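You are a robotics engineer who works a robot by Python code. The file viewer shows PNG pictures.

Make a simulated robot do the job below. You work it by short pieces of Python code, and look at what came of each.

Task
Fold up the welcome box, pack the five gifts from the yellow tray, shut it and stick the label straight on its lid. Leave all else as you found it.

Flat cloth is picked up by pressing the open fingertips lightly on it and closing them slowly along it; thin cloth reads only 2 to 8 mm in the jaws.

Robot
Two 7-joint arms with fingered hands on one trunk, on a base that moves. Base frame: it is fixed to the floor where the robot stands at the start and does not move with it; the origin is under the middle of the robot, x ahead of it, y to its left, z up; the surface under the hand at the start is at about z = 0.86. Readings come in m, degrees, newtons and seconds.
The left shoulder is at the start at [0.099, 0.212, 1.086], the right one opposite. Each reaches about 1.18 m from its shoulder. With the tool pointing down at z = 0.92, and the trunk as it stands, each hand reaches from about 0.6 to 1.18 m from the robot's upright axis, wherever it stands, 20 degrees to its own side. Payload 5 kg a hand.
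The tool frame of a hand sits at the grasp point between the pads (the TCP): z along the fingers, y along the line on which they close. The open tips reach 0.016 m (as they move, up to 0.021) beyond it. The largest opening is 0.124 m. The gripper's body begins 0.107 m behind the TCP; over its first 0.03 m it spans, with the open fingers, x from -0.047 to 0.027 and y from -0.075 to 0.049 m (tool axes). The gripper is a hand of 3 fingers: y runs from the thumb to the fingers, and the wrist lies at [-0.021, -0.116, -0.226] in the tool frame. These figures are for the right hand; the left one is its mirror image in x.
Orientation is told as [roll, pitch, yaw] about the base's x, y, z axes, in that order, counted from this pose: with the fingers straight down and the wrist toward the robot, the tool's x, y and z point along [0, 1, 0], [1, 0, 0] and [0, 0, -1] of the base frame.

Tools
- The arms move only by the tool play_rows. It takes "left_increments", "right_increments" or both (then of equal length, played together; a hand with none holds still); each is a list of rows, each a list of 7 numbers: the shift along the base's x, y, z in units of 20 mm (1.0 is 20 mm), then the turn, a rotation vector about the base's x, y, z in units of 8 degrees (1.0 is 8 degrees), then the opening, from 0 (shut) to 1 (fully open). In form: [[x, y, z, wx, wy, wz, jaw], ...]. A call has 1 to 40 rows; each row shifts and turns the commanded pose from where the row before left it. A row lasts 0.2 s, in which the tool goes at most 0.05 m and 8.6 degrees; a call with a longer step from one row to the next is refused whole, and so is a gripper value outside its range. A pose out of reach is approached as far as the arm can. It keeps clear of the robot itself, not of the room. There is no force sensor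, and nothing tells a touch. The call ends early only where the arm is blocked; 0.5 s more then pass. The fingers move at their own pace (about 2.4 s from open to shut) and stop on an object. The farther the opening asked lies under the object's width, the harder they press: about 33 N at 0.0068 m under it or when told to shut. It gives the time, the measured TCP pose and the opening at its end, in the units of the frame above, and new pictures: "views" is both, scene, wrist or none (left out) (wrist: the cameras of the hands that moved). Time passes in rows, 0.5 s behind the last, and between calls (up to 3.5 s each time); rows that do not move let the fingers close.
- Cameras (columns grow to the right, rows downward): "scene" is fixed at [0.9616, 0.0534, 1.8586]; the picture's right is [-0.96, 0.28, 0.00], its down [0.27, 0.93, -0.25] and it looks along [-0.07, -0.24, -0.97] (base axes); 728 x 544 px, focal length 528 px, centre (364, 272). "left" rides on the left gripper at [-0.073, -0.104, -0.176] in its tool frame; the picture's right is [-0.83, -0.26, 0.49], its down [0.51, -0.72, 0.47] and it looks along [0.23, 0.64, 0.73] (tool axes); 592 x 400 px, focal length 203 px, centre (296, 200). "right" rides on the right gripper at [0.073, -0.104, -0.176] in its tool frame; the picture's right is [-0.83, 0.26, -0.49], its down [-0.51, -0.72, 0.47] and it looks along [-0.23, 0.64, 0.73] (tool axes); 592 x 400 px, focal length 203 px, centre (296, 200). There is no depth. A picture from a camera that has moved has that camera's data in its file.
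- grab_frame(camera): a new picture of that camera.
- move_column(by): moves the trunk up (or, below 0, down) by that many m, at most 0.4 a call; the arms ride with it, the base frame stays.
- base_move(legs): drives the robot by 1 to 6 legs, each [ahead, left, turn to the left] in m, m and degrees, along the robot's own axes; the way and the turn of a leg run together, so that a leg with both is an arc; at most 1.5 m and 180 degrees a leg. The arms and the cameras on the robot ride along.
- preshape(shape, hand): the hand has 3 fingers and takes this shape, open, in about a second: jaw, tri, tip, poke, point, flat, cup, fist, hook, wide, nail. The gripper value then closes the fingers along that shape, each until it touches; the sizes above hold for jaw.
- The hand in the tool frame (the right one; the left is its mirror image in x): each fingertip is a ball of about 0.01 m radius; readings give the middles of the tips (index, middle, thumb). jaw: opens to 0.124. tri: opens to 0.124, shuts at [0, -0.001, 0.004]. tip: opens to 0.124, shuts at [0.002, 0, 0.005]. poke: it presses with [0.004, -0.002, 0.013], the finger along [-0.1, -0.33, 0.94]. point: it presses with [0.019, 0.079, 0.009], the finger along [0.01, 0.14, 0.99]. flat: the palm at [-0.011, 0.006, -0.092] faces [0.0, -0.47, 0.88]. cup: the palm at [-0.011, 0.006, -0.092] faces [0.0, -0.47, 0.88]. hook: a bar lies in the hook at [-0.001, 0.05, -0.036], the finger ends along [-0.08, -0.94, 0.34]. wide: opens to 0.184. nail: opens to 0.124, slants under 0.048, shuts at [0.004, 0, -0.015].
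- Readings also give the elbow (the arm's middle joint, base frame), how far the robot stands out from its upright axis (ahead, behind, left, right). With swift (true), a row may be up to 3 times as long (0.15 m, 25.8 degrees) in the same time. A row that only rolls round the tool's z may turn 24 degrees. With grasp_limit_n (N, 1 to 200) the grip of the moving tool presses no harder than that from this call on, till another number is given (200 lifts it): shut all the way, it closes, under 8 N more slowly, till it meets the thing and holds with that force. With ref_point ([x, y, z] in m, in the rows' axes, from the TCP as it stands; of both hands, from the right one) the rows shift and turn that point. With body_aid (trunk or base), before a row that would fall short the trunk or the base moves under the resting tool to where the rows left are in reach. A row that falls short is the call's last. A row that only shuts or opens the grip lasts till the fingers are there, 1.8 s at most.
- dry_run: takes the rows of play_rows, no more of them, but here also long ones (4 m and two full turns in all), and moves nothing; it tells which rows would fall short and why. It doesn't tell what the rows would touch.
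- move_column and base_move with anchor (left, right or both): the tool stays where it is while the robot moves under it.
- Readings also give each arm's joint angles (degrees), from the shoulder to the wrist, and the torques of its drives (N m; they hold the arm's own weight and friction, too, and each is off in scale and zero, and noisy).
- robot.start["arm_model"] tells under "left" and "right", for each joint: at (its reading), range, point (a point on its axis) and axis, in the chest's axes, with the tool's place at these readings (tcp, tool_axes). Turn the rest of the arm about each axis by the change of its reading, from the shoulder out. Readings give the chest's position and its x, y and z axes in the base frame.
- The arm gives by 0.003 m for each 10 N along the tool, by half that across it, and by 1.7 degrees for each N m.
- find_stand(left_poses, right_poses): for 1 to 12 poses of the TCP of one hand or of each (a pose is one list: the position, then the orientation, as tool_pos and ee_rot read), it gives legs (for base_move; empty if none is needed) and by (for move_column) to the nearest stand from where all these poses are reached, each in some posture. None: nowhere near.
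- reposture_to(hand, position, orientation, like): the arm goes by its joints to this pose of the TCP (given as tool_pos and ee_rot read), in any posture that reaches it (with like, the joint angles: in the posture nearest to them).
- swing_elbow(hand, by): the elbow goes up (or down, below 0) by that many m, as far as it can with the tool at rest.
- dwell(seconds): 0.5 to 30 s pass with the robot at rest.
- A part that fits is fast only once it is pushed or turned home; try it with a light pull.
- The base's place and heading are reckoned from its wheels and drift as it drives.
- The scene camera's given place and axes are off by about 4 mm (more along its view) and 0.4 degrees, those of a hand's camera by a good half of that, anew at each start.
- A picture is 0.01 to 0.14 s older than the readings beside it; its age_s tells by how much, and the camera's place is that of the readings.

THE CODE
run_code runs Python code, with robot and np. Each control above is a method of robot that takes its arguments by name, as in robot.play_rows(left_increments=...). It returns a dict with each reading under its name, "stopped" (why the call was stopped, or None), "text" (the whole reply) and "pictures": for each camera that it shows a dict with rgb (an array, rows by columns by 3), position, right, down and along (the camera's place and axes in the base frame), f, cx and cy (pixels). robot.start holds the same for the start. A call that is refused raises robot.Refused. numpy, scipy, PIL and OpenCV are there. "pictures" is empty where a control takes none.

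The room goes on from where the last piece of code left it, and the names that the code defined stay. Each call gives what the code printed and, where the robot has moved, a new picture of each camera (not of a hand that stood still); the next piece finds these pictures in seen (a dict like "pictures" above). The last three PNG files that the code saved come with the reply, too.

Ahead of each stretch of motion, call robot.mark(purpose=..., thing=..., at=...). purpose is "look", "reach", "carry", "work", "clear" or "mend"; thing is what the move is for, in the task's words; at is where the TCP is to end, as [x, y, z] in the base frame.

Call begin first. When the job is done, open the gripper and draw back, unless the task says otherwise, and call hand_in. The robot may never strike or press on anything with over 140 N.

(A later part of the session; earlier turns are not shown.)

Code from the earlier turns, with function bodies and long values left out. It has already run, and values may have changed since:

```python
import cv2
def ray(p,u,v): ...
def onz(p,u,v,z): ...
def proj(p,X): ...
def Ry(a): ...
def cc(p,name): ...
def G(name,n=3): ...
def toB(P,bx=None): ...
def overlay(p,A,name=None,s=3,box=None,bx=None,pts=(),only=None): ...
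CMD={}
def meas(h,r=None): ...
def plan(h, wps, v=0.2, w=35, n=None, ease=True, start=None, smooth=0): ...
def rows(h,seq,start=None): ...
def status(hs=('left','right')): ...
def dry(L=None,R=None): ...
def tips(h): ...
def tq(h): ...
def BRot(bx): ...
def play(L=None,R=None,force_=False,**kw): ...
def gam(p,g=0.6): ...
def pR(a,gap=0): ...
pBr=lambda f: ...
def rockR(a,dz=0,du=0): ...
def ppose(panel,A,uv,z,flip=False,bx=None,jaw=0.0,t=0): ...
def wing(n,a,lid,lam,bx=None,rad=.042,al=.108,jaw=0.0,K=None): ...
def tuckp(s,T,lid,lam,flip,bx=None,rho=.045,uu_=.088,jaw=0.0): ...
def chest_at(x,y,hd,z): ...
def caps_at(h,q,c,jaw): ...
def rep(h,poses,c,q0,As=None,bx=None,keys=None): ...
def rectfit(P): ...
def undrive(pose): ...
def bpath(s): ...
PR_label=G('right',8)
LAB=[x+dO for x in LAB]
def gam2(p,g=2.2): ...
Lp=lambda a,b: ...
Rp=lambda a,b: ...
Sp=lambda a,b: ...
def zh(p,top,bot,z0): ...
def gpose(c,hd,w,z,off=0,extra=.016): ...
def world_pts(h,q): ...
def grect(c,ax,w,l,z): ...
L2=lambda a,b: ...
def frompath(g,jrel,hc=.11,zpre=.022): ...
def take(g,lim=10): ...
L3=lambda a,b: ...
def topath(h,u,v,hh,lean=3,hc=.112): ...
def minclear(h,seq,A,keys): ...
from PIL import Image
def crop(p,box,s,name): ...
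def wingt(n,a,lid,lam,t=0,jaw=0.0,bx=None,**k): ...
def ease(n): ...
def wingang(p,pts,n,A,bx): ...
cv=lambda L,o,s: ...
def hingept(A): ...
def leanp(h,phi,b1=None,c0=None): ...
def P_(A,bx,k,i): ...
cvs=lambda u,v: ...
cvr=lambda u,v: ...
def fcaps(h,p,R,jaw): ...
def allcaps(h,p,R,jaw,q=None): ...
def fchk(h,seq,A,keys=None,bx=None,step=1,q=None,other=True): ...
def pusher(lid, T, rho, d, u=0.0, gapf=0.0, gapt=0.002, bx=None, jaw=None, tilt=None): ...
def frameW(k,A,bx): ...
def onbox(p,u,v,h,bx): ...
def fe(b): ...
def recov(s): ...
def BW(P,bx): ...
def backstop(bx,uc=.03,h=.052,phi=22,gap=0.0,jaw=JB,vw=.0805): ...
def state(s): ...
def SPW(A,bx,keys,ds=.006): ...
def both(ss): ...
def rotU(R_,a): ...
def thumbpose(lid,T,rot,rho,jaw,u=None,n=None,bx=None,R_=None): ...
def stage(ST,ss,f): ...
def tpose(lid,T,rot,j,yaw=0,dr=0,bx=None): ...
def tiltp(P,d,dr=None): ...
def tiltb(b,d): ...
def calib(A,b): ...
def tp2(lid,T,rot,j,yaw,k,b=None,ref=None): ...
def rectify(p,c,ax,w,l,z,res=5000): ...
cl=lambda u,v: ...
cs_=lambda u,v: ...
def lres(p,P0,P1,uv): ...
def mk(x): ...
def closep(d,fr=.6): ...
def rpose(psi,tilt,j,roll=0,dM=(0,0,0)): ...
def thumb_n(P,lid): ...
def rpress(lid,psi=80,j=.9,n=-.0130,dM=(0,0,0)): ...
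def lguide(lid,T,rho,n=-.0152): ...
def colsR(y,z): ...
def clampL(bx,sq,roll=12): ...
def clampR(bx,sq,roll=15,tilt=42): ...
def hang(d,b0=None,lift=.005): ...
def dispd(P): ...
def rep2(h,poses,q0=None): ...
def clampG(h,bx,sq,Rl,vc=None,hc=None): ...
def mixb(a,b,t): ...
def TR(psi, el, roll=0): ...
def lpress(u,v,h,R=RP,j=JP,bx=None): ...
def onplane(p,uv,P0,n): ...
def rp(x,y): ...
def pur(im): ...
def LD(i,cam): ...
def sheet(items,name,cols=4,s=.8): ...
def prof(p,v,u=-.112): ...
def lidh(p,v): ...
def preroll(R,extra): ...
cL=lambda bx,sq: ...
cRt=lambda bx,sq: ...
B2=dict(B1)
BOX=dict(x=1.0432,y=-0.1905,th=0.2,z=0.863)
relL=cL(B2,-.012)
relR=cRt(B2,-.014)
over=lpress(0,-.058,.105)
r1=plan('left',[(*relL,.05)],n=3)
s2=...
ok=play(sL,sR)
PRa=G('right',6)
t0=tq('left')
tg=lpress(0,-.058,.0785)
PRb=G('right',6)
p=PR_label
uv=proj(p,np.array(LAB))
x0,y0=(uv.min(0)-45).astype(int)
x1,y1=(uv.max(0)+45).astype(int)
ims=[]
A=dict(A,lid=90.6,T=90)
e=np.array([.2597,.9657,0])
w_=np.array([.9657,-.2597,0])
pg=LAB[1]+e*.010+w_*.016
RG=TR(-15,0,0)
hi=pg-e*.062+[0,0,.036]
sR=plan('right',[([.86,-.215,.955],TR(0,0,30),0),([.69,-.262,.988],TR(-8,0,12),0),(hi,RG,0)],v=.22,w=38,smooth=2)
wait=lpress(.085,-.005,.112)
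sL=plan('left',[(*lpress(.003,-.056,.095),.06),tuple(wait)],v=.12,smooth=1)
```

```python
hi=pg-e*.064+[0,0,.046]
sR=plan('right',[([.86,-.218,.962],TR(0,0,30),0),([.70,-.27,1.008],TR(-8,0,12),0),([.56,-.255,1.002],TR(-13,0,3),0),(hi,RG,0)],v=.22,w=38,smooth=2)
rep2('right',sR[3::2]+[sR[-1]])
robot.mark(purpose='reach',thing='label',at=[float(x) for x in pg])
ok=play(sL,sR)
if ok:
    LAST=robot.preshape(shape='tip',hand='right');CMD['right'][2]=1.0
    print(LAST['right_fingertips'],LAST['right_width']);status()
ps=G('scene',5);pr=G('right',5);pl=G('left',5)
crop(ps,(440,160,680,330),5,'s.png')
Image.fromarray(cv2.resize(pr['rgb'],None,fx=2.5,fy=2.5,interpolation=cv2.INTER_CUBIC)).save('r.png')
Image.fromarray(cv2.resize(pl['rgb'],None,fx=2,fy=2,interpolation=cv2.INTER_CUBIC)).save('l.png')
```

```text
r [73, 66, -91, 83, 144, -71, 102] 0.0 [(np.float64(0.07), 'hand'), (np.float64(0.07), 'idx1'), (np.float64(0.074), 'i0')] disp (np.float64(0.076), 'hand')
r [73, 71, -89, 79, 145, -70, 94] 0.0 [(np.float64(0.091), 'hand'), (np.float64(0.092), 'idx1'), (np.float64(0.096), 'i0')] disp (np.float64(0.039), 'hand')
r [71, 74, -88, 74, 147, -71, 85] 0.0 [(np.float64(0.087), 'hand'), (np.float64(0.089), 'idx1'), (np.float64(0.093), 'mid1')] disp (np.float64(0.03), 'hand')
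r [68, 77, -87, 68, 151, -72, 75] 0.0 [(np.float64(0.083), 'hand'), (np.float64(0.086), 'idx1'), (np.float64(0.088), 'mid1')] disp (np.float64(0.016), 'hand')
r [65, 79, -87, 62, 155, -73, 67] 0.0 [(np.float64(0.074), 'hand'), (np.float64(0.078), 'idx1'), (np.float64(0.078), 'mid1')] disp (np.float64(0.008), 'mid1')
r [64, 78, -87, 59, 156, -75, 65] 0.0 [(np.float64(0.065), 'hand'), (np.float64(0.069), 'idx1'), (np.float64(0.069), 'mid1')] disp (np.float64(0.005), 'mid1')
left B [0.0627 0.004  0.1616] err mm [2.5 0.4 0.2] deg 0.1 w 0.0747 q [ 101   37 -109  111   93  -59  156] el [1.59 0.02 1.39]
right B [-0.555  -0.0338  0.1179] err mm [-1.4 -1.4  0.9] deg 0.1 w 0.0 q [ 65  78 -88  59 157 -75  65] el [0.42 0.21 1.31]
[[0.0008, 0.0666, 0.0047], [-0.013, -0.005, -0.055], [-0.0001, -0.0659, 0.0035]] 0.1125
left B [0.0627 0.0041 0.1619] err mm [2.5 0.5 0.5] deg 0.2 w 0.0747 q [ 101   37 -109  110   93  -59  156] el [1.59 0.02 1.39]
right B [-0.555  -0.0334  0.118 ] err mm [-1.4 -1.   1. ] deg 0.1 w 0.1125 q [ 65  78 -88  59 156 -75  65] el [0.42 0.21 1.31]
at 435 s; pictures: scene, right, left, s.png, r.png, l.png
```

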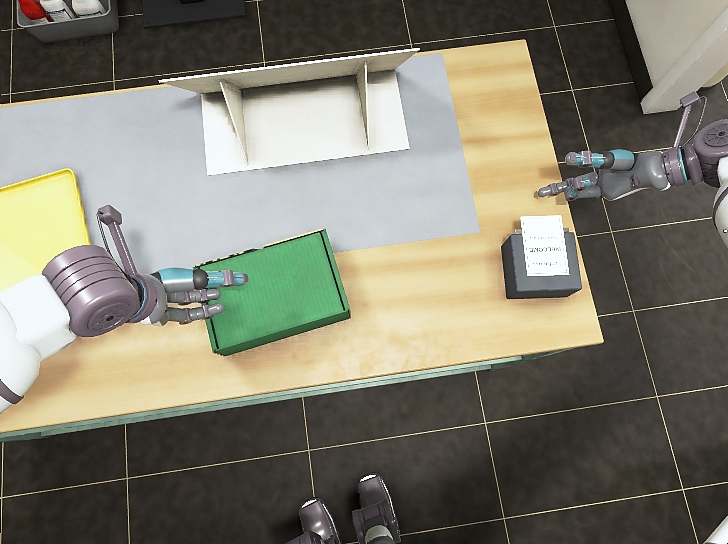

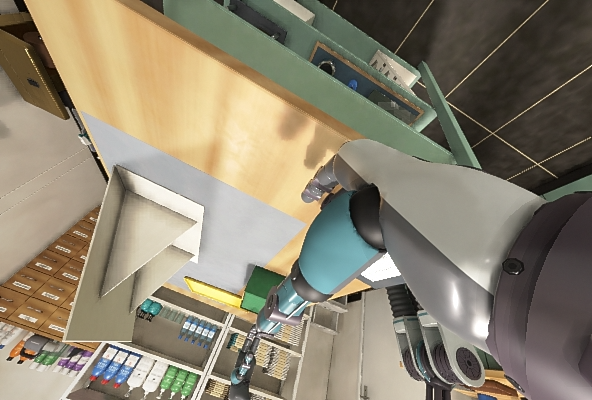

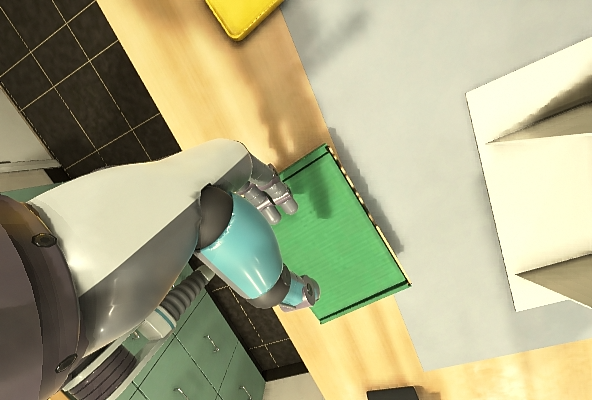

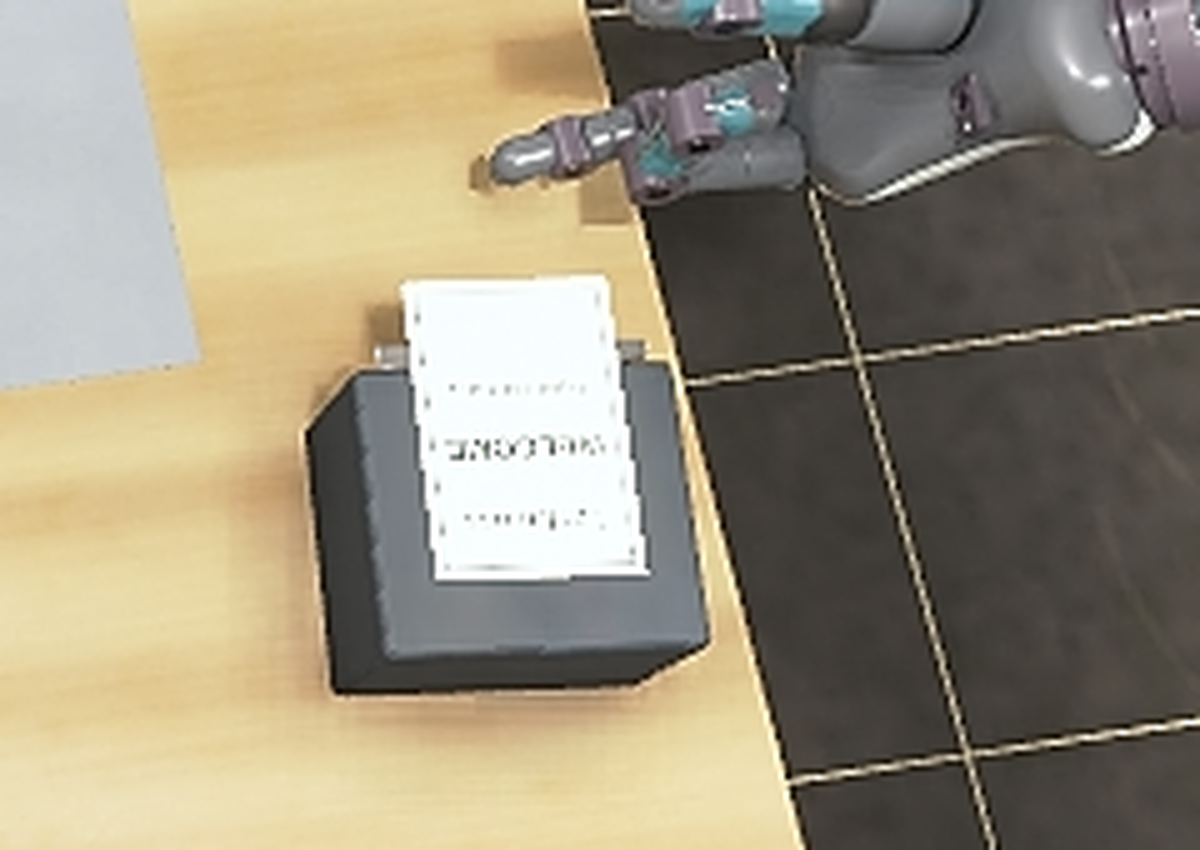

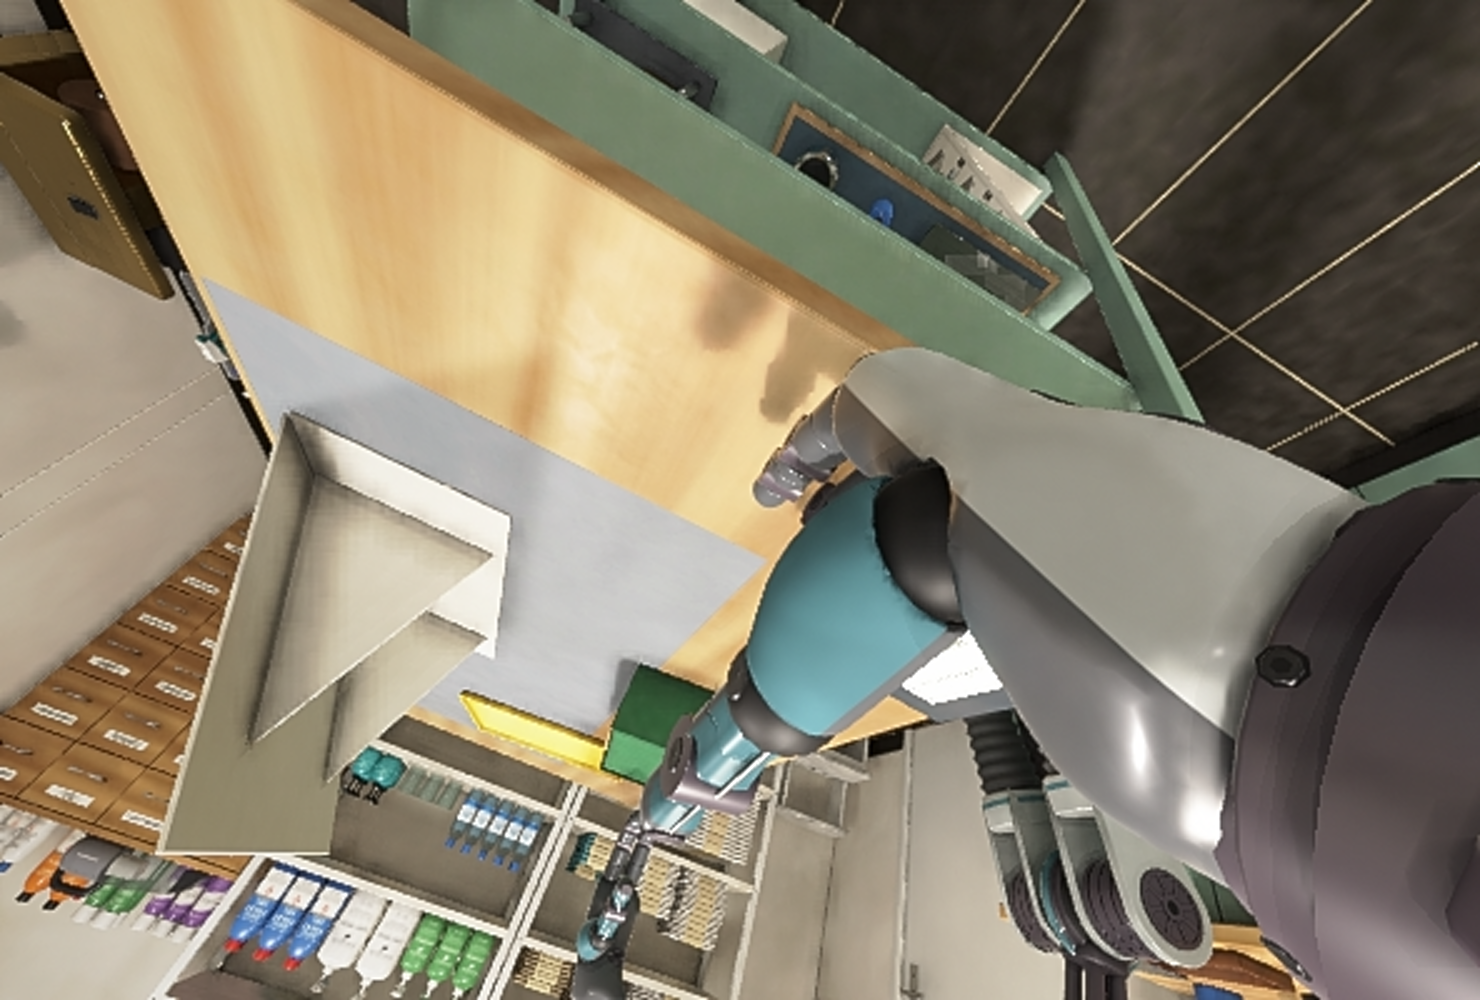

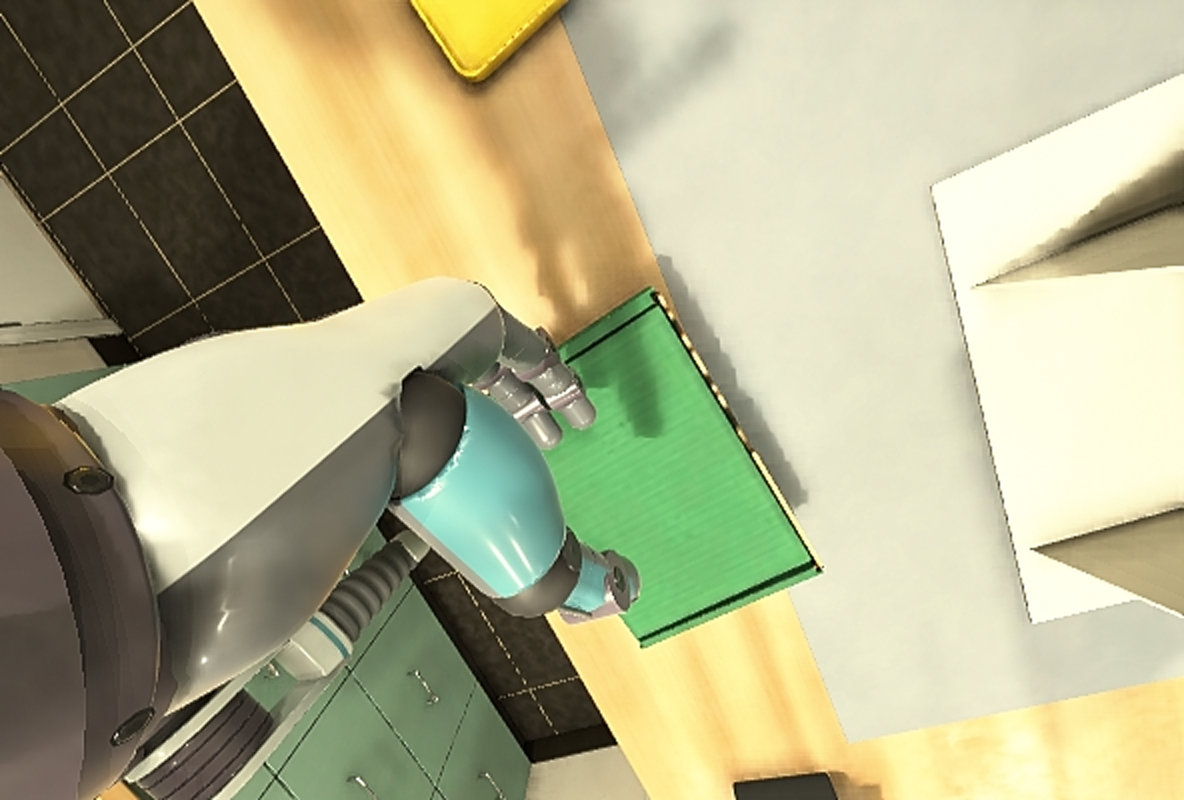

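```python
T=tips('right');print(T)
p0,R0_=meas('right')
pts=list(T)+list(LAB)+[p0+R0_@np.array(x) for x in([-.016,.035,-.088],[-.018,.03,-.04])]
overlay(ps,None,'s.png',9,(490,140,640,310),pts=pts)
overlay(pr,None,'r.png',8,(240,150,420,350),pts=pts)
PS_hi,PR_hi=ps,pr
```

```text
[[ 0.4926 -0.2277  0.9144]
 [ 0.4385 -0.199   0.9861]
 [ 0.4918 -0.2267  1.0469]]
at 435 s; pictures: s.png, r.png
```

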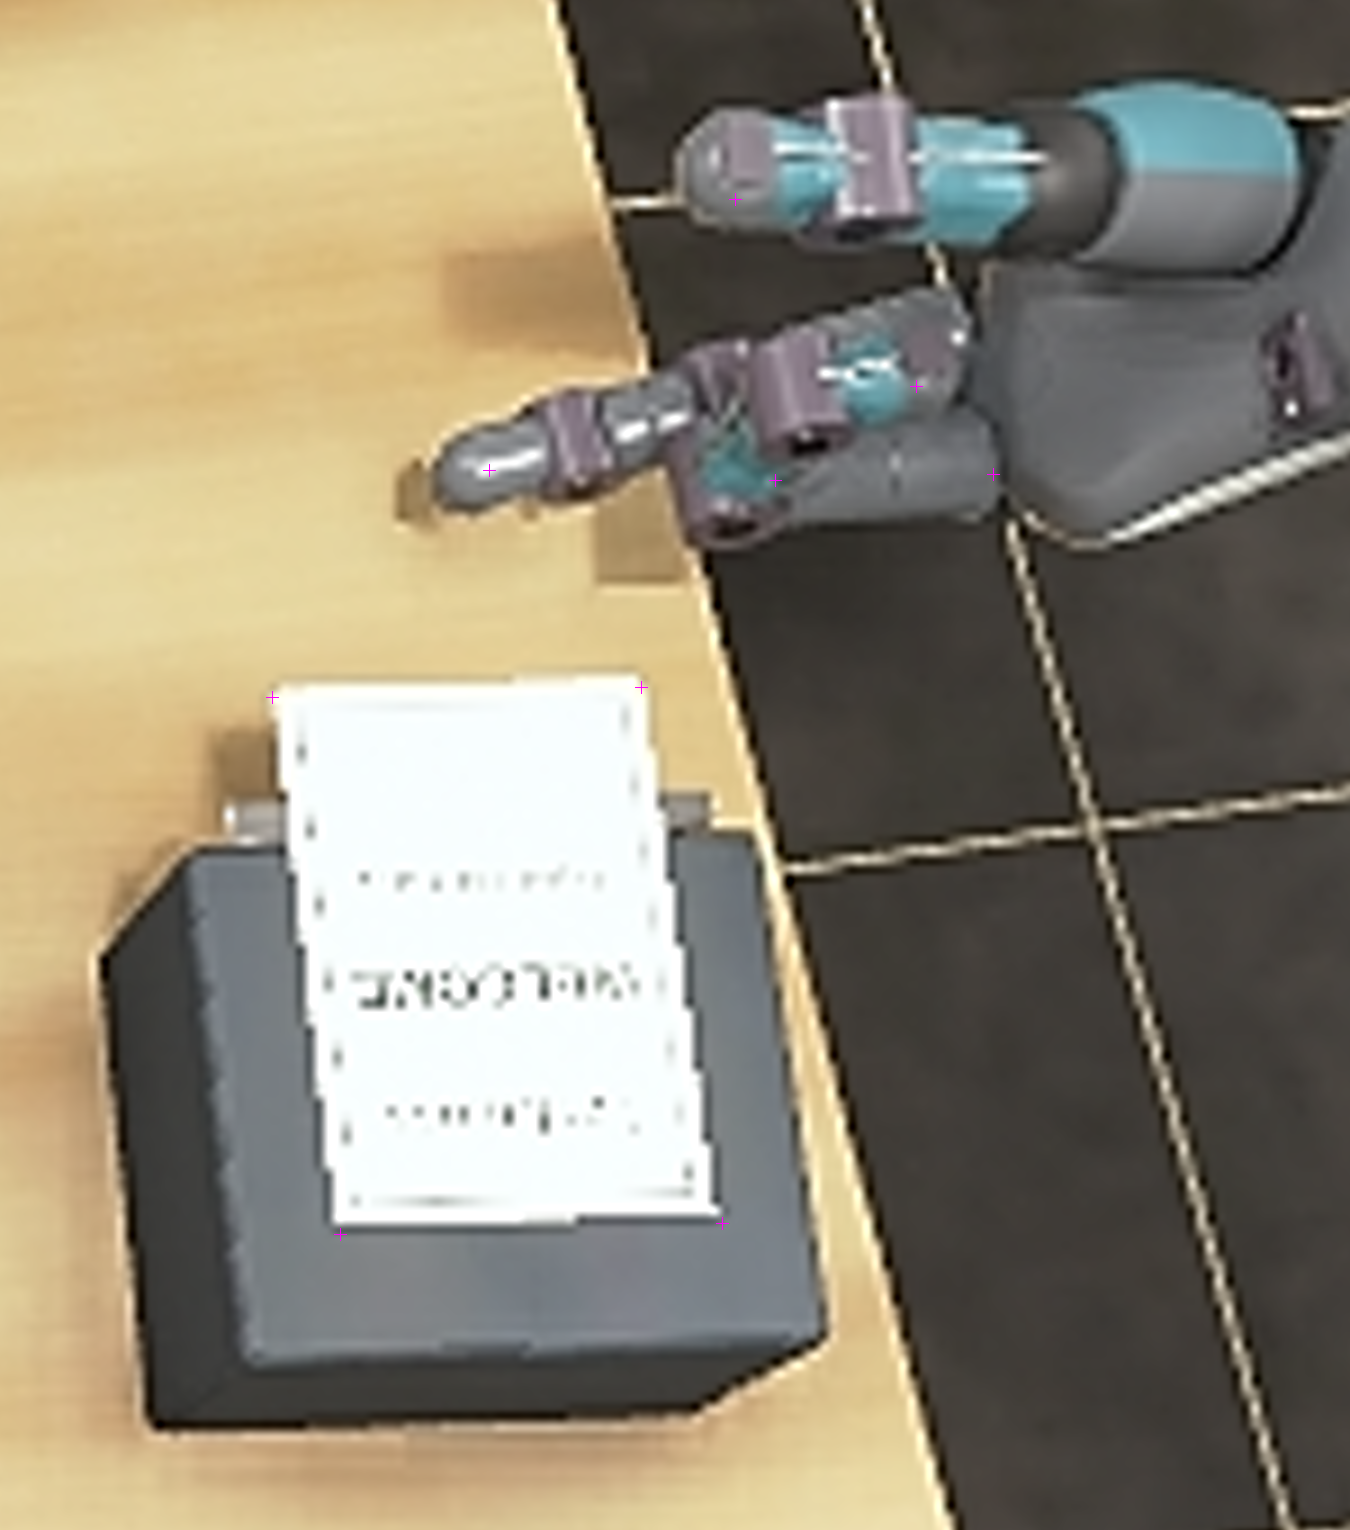

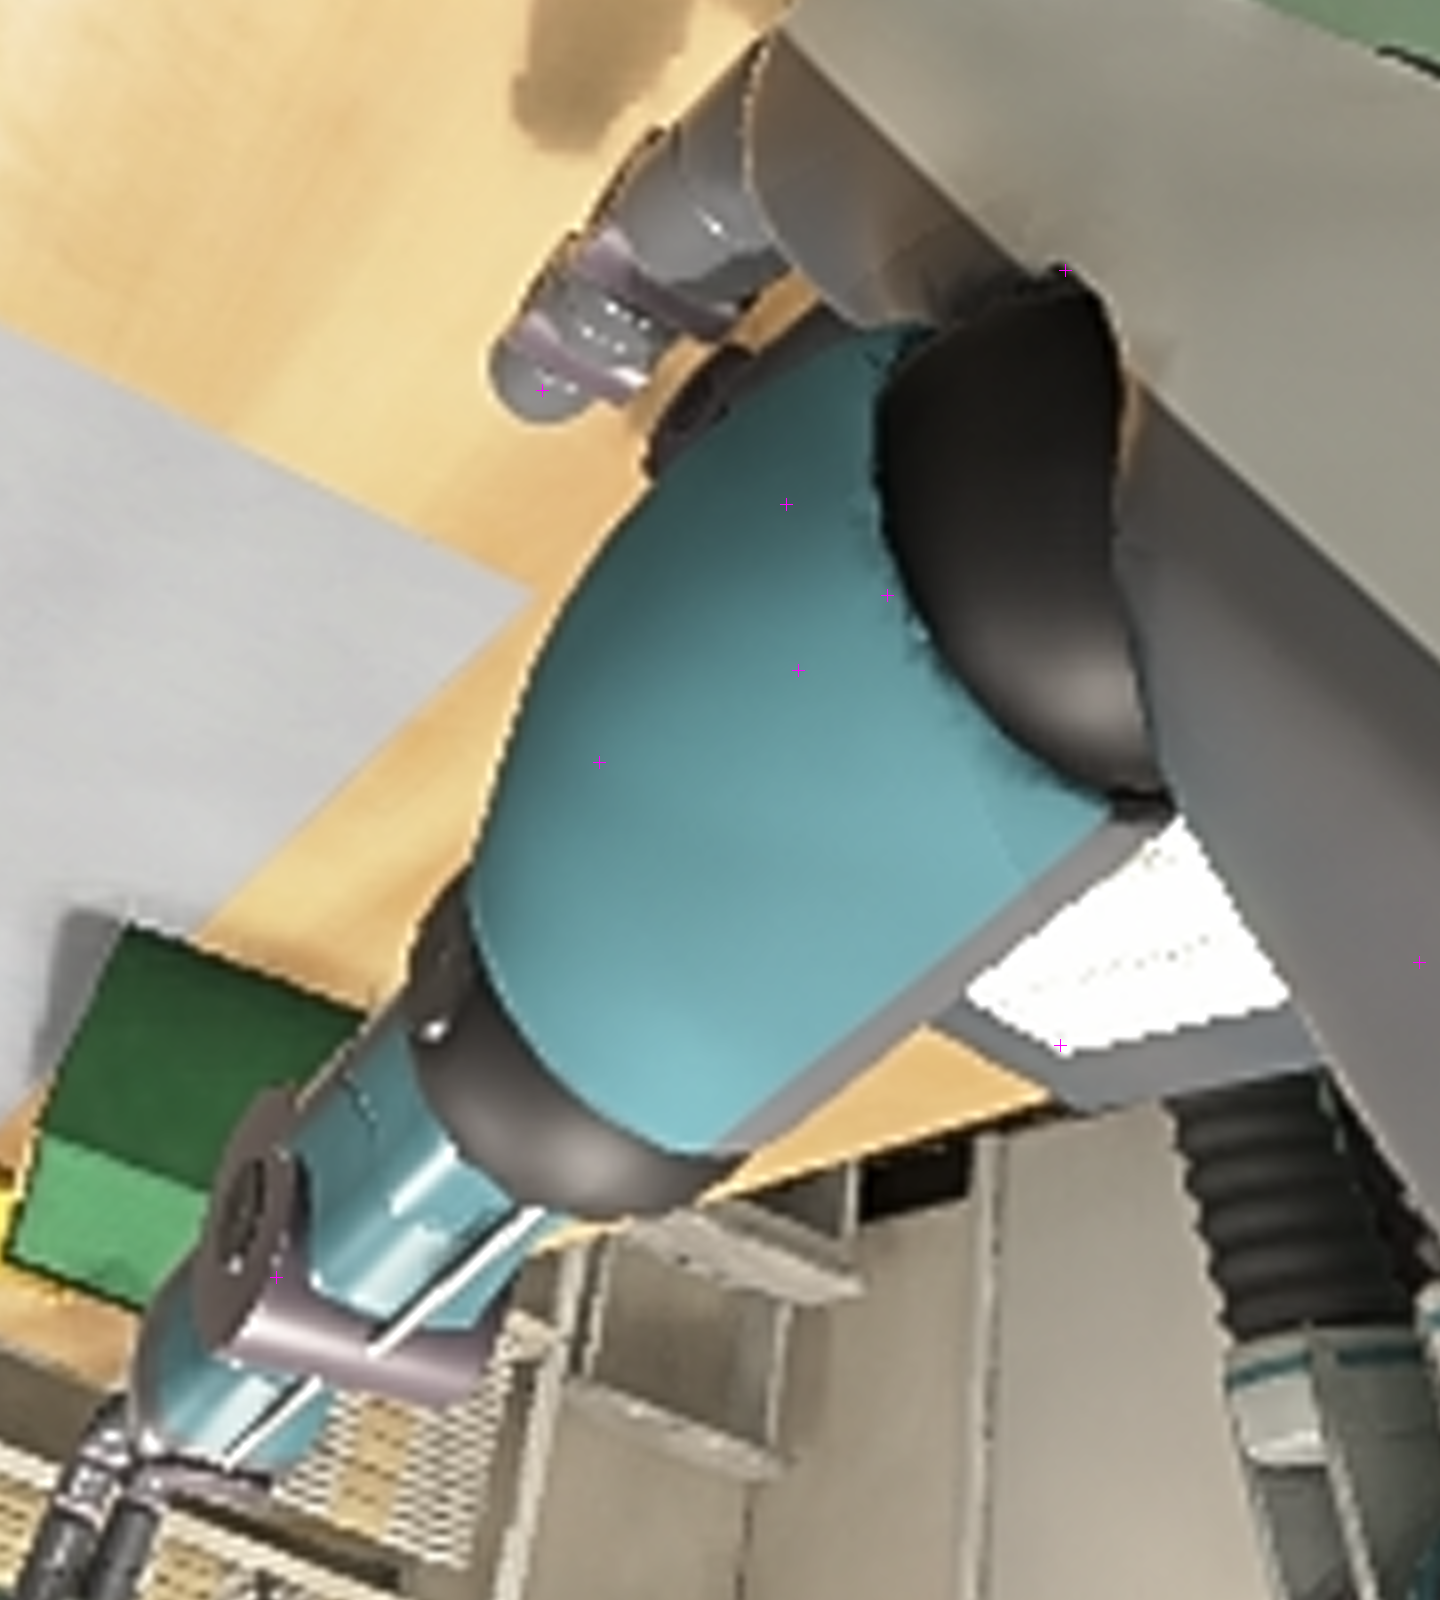

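```python
S=lambda x,y:(490+x/9,140+y/9);Rr=lambda x,y:(240+x/8,150+y/8)
def tri2(obs):
    M=np.zeros((3,3));b=np.zeros(3)
    for p,uv in obs:
        o,d=ray(p,*uv);d=d/np.linalg.norm(d);Q=np.eye(3)-np.outer(d,d);M+=Q;b+=Q@o
    X=np.linalg.solve(M,b);return X,[np.round(proj(p,X)-uv,2) for p,uv in obs]
X,r_=tri2([(PS_hi,S(337,1225)),(PR_hi,Rr(1068,1056))]);print(X,r_)
X2,r_=tri2([(PS_hi,S(248,1365)),(PR_hi,Rr(1085,1113))]);print(X2,r_)
for i,xy in((977,[(1350,172),(1403,228)]),(1013,[(1995,123),(2055,150)])):
    q=cc(LD(i,'left'),'left');box=(370,190,1050) if i==977 else (400,210,1650)
    for (x,y),s in zip(xy,[S(273,686),S(643,675)]): print(i,tri2([(PS_hi,s),(q,(box[0]+(x-box[2])/6,box[1]+y/6))]))
zl=X[2]
Lc=[onz(PS_hi,*S(*xy),zl) for xy in((274,687),(642,676),(718,1214),(337,1224))];print(np.round(Lc,4),rectfit(Lc))
e=Lc[2]+Lc[3]-Lc[0]-Lc[1];e/=np.linalg.norm(e);w_=np.array([e[1],-e[0],0])
toL=lambda P:np.round([(P-Lc[1])@w_,(P-Lc[1])@e,P[2]-zl],4)
for nm,xy,z in(('bar front -w',(712,792),zl-.003),('bar front +w',(225,803),zl-.003),('disp corner -w',(755,833),zl-.001),('disp corner +w',(190,848),zl-.001)):
    print(nm,toL(onz(PS_hi,*S(*xy),z)))
for nm,xy,z in(('mid PIP front',(668,500),p0[2]-.035),('mid PIP side',(730,548),p0[2]-.04),('mid DIP front',(752,400),p0[2]-.003),('palm side',(1090,548),p0[2]-.03)):
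    print(nm,np.round((onz(PS_hi,*S(*xy),z)-p0)@R0_,4))
```

```text
[ 0.5934 -0.0764  0.9388] [array([0.71, 0.59]), array([-1.06, -0.26])]
[ 0.6203 -0.0555  0.9361] [array([0.46, 0.38]), array([-0.63, -0.17])]
977 (array([ 0.564 , -0.1895,  0.9359]), [array([0.02, 0.12]), array([ 0.06, -0.05])])
977 (array([ 0.4906, -0.1678,  0.9377]), [array([0.08, 0.82]), array([ 0.33, -0.33])])
1013 (array([ 0.564 , -0.189 ,  0.9348]), [array([-0.02,  0.57]), array([ 0.25, -0.32])])
1013 (array([ 0.4895, -0.1689,  0.9355]), [array([-0.01,  0.55]), array([ 0.22, -0.28])])
[[ 0.565  -0.1887  0.9388]
 [ 0.4909 -0.169   0.9388]
 [ 0.5197 -0.0577  0.9388]
 [ 0.5942 -0.078   0.9388]] (array([ 0.5425, -0.1233]), np.float64(0.077), np.float64(164.9), np.float64(0.1147), np.float64(75.4))
bar front -w [-0.0124  0.0248 -0.003 ]
bar front +w [ 0.0887  0.0234 -0.003 ]
disp corner -w [-0.0192  0.0346 -0.001 ]
disp corner +w [ 0.0977  0.0335 -0.001 ]
mid PIP front [-0.0197  0.035  -0.0194]
mid PIP side [-0.0287  0.0401 -0.0331]
mid DIP front [-0.0115  0.003  -0.0254]
palm side [-0.0348  0.0302 -0.1032]
at 435 s; pictures: none, as the robot has not moved
```

```python
ZL=.9368
C1=np.array([.4899,-.1690,ZL]);e=np.array([np.cos(np.radians(75.2)),np.sin(np.radians(75.2)),0]);w_=np.array([e[1],-e[0],0])
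PIN=np.array([.002,0,.005])
OFFR=np.array([-.0014,-.0010,.001])
pin=C1+w_*.013+e*.0105
for psi in(0,-3):
    RG=TR(psi,0,0);pg=pin-RG@PIN-OFFR+[0,0,.0005]
    s=plan('right',[(pg-e*.034,RG,.2,.03),(pg,RG,.2,.05)],smooth=2)
    print(psi,len(s),robot.dry_run(right_increments=rows('right',s))['text']);rep2('right',[s[len(s)//2],s[-1]])
```

```text
0 15 every row is in reach
right fingertips at the last pose, as now bent (base frame): [[0.504, -0.161, 0.866], [0.443, -0.147, 0.942], [0.502, -0.16, 1.009]]
r [64, 73, -89, 50, 154, -85, 56] 0.0 [(np.float64(0.023), 'idx1'), (np.float64(0.023), 'mid1'), (np.float64(0.024), 'i0')] disp (np.float64(-0.01), 'm0')
r [62, 76, -90, 56, 153, -84, 52] 0.0 [(np.float64(0.022), 'idx1'), (np.float64(0.022), 'mid1'), (np.float64(0.025), 'hand')] disp (np.float64(-0.01), 'i0')
-3 15 every row is in reach
right fingertips at the last pose, as now bent (base frame): [[0.504, -0.161, 0.866], [0.445, -0.143, 0.942], [0.503, -0.16, 1.009]]
r [63, 74, -89, 52, 155, -82, 57] 0.0 [(np.float64(0.016), 'idx1'), (np.float64(0.016), 'mid1'), (np.float64(0.024), 'i0')] disp (np.float64(-0.01), 'm0')
r [61, 77, -90, 58, 155, -81, 54] 0.0 [(np.float64(0.017), 'idx1'), (np.float64(0.018), 'mid1'), (np.float64(0.021), 'hand')] disp (np.float64(-0.01), 'i0')
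at 437 s; pictures: scene
```

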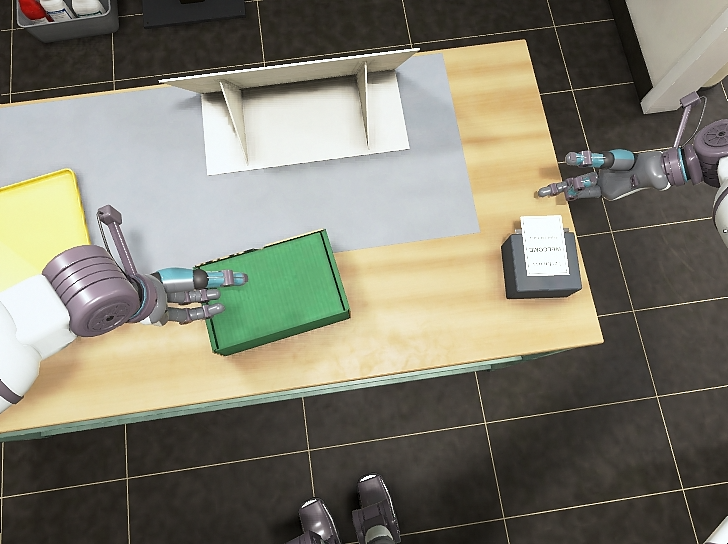

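```python
RG=TR(0,0,0);pg=pin-RG@PIN-OFFR+[0,0,.0005]
LW,LL=.0765,.1147
# label frame: origin at centre, x=w_, y=e, z up
Lc0=C1+w_*LW/2+e*LL/2;RL0=np.c_[w_,e,[0,0,1]]
def labpose(th,gap,bx=None,du=0,dv=-.0):
    bx=bx or BOX;Q=BRot(bx)@Ry(th)   # rises toward -u
    edge=BW((LW/2+du,dv,.0805+gap),bx);return edge-Q@[LW/2,0,0],Q
def hand_for(Lp,rel):
    cL_,Q=Lp;return [cL_+Q@rel[0],Q@rel[1]]
REL=(RL0.T@(pg+OFFR-Lc0),RL0.T@RG)
hp=hand_for(labpose(30,0),REL);print(toB(hp[0]),np.round(hp[1],2))
rep2('right',[[pg,RG,0],[pg+[0,-.03,.05],RG,0],[np.array([.8,-.24,1.01]),TR(8,15,0),0],[*hp,0]])
s=plan('right',[(pg-e*.034,RG,.2,.03),(pg,RG,.2,.05)],smooth=2)
for i,r_ in enumerate(s): r_[2]=max(.2,1-.16*(i+1))
print([round(float(r_[0][2]),3) for r_ in s])
```

```text
[-0.0211 -0.0462  0.1154] [[ 0.22 -0.5   0.84]
 [-0.97 -0.    0.26]
 [-0.13 -0.87 -0.48]]
r [62, 76, -90, 56, 153, -84, 52] 0.0 [(np.float64(0.025), 'hand'), (np.float64(0.029), 'idx1'), (np.float64(0.029), 'mid1')] disp (np.float64(-0.01), 'i0')
r [67, 76, -89, 56, 150, -87, 58] 0.0 [(np.float64(0.071), 'hand'), (np.float64(0.075), 'idx1'), (np.float64(0.075), 'mid1')] disp (np.float64(0.001), 'idx1')
r [79, 71, -90, 92, 123, -65, 94] 0.0 [(np.float64(0.115), 'idx1'), (np.float64(0.115), 'mid1'), (np.float64(0.119), 'hand')] disp (np.float64(0.091), 'hand')
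r [86, 50, -96, 97, 105, -67, 124] 0.0 [(np.float64(0.097), 'i0'), (np.float64(0.098), 'idx1'), (np.float64(0.1), 'm0')] disp (np.float64(0.249), 'fore')
[0.978, 0.975, 0.971, 0.966, 0.962, 0.957, 0.952, 0.948, 0.943, 0.939, 0.937, 0.936, 0.936, 0.936, 0.936]
at 437 s; pictures: none, as the robot has not moved
```

```python
robot.mark(purpose='reach',thing='label',at=[float(x) for x in pg])
play(R=s,grasp_limit_n=15)
T=tips('right');print(T,LAST['right_fingertips'])
print([np.round([(t-C1)@w_,(t-C1)@e,t[2]-ZL],4) for t in T])
ps=G('scene',5);pr=G('right',5)
overlay(ps,None,'s.png',9,(490,170,640,310),pts=list(T))
overlay(pr,None,'r.png',8,(220,150,400,330),pts=list(T)+[C1,C1+w_*LW])
```

```text
right B [-0.5413  0.0327  0.0731] err mm [ 0.2 -0.5 -0.2] deg 0.5 w 0.0208 q [ 58  76 -85  56 151 -84  54] el [0.43 0.21 1.28]
[[ 0.5059 -0.1614  0.914 ]
 [ 0.4452 -0.1461  0.9404]
 [ 0.5059 -0.1597  0.9592]] [[0.0017, 0.0221, 0.0042], [-0.0131, -0.0041, -0.0567], [-0.0001, -0.0231, 0.004]]
[array([ 0.0135,  0.0114, -0.0228]), array([-0.049 ,  0.0107,  0.0036]), array([0.0131, 0.0131, 0.0224])]
at 441 s; pictures: scene, right, s.png, r.png
```

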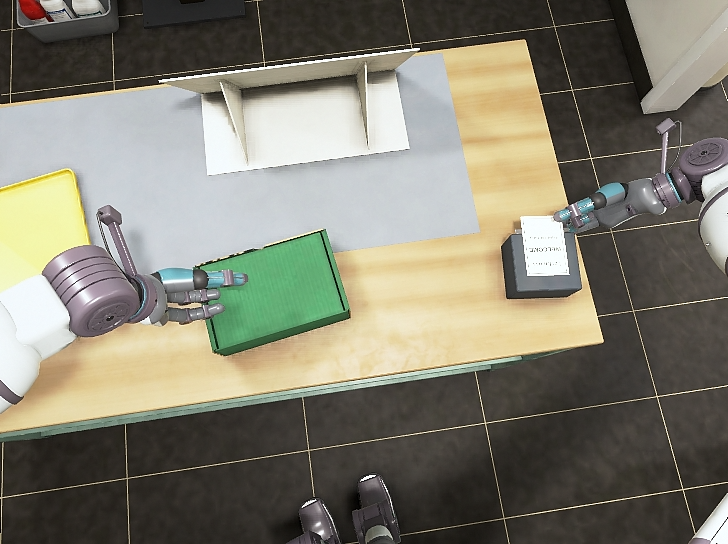

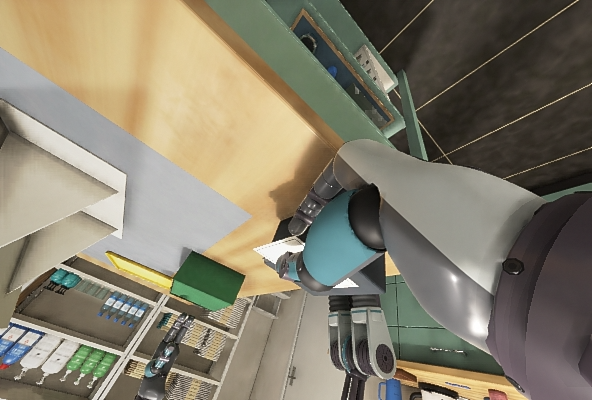

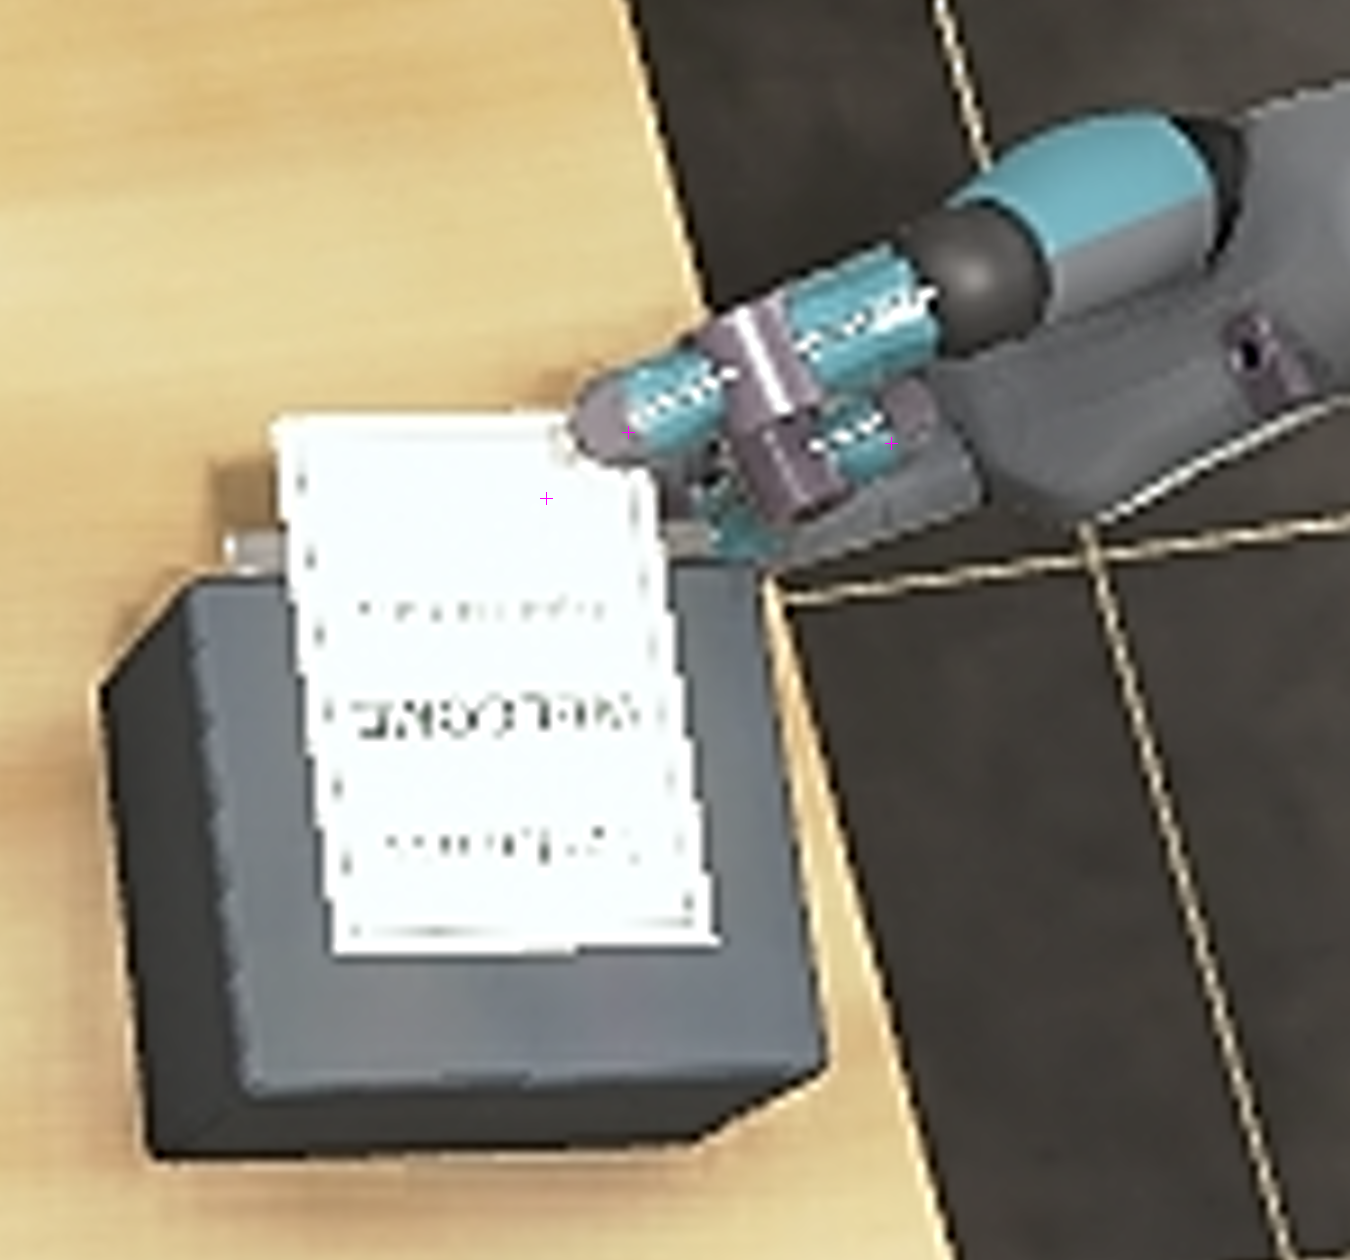

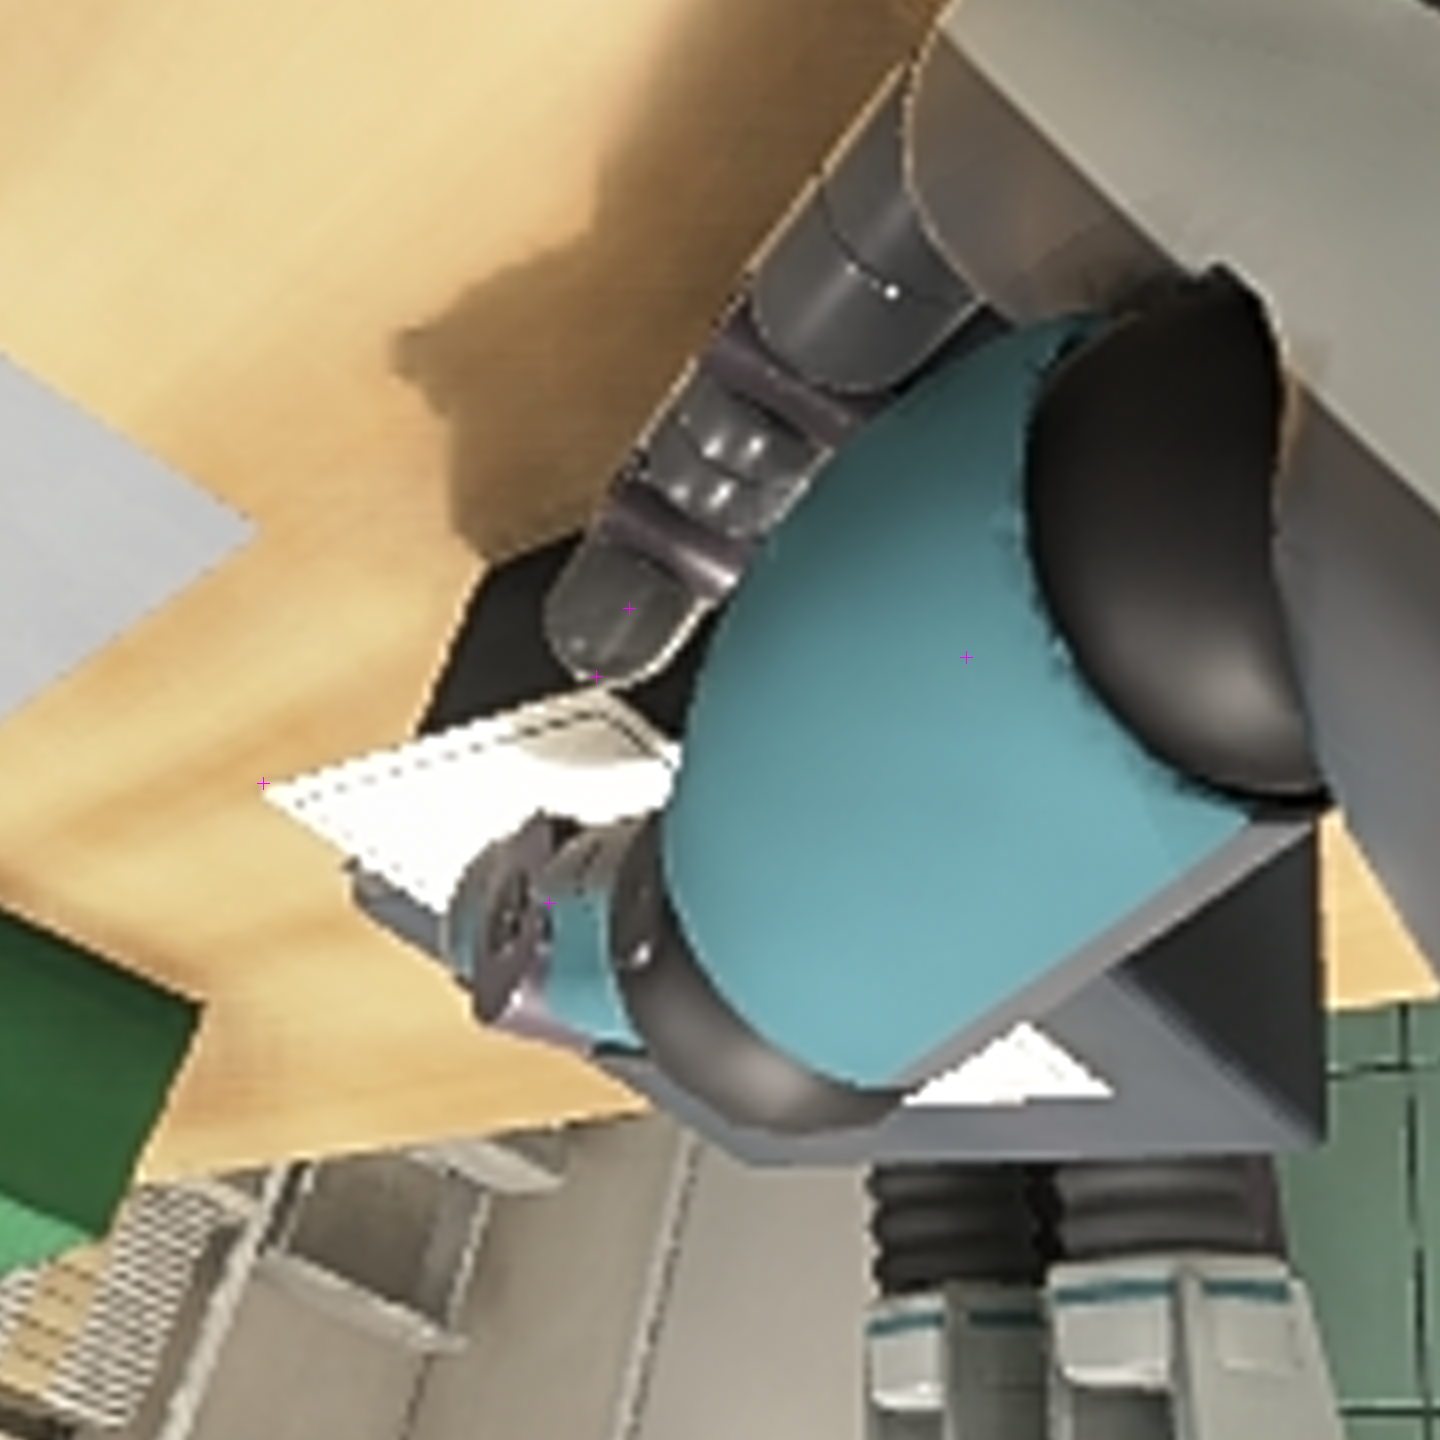

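```python
p_,R_,_=CMD['right'];p_=p_+[0,0,.001]
play(R=[[p_,R_,.1],[p_,R_,0],[p_,R_,0]],grasp_limit_n=15)
T=tips('right');print(LAST['right_fingertips'])
print([np.round([(t-C1)@w_,(t-C1)@e,t[2]-ZL],4) for t in T])
ps=G('scene',5);pr=G('right',5)
overlay(ps,None,'s.png',9,(490,170,640,310),pts=list(T))
overlay(pr,None,'r.png',8,(220,150,400,330),pts=list(T)+[C1,C1+w_*LW])
```

```text
right B [-0.5429  0.032   0.0737] err mm [-1.4 -1.2 -0.6] deg 0.4 w 0.0 q [ 58  76 -85  56 151 -84  54] el [0.43 0.21 1.28]
[[0.0047, 0.007, 0.0051], [-0.0124, -0.0026, -0.0622], [0.0002, -0.0081, 0.0032]]
[array([ 0.0139,  0.0077, -0.0071]), array([-0.0556,  0.0075,  0.0025]), array([0.0109, 0.0115, 0.008 ])]
at 443 s; pictures: scene, right, s.png, r.png
```

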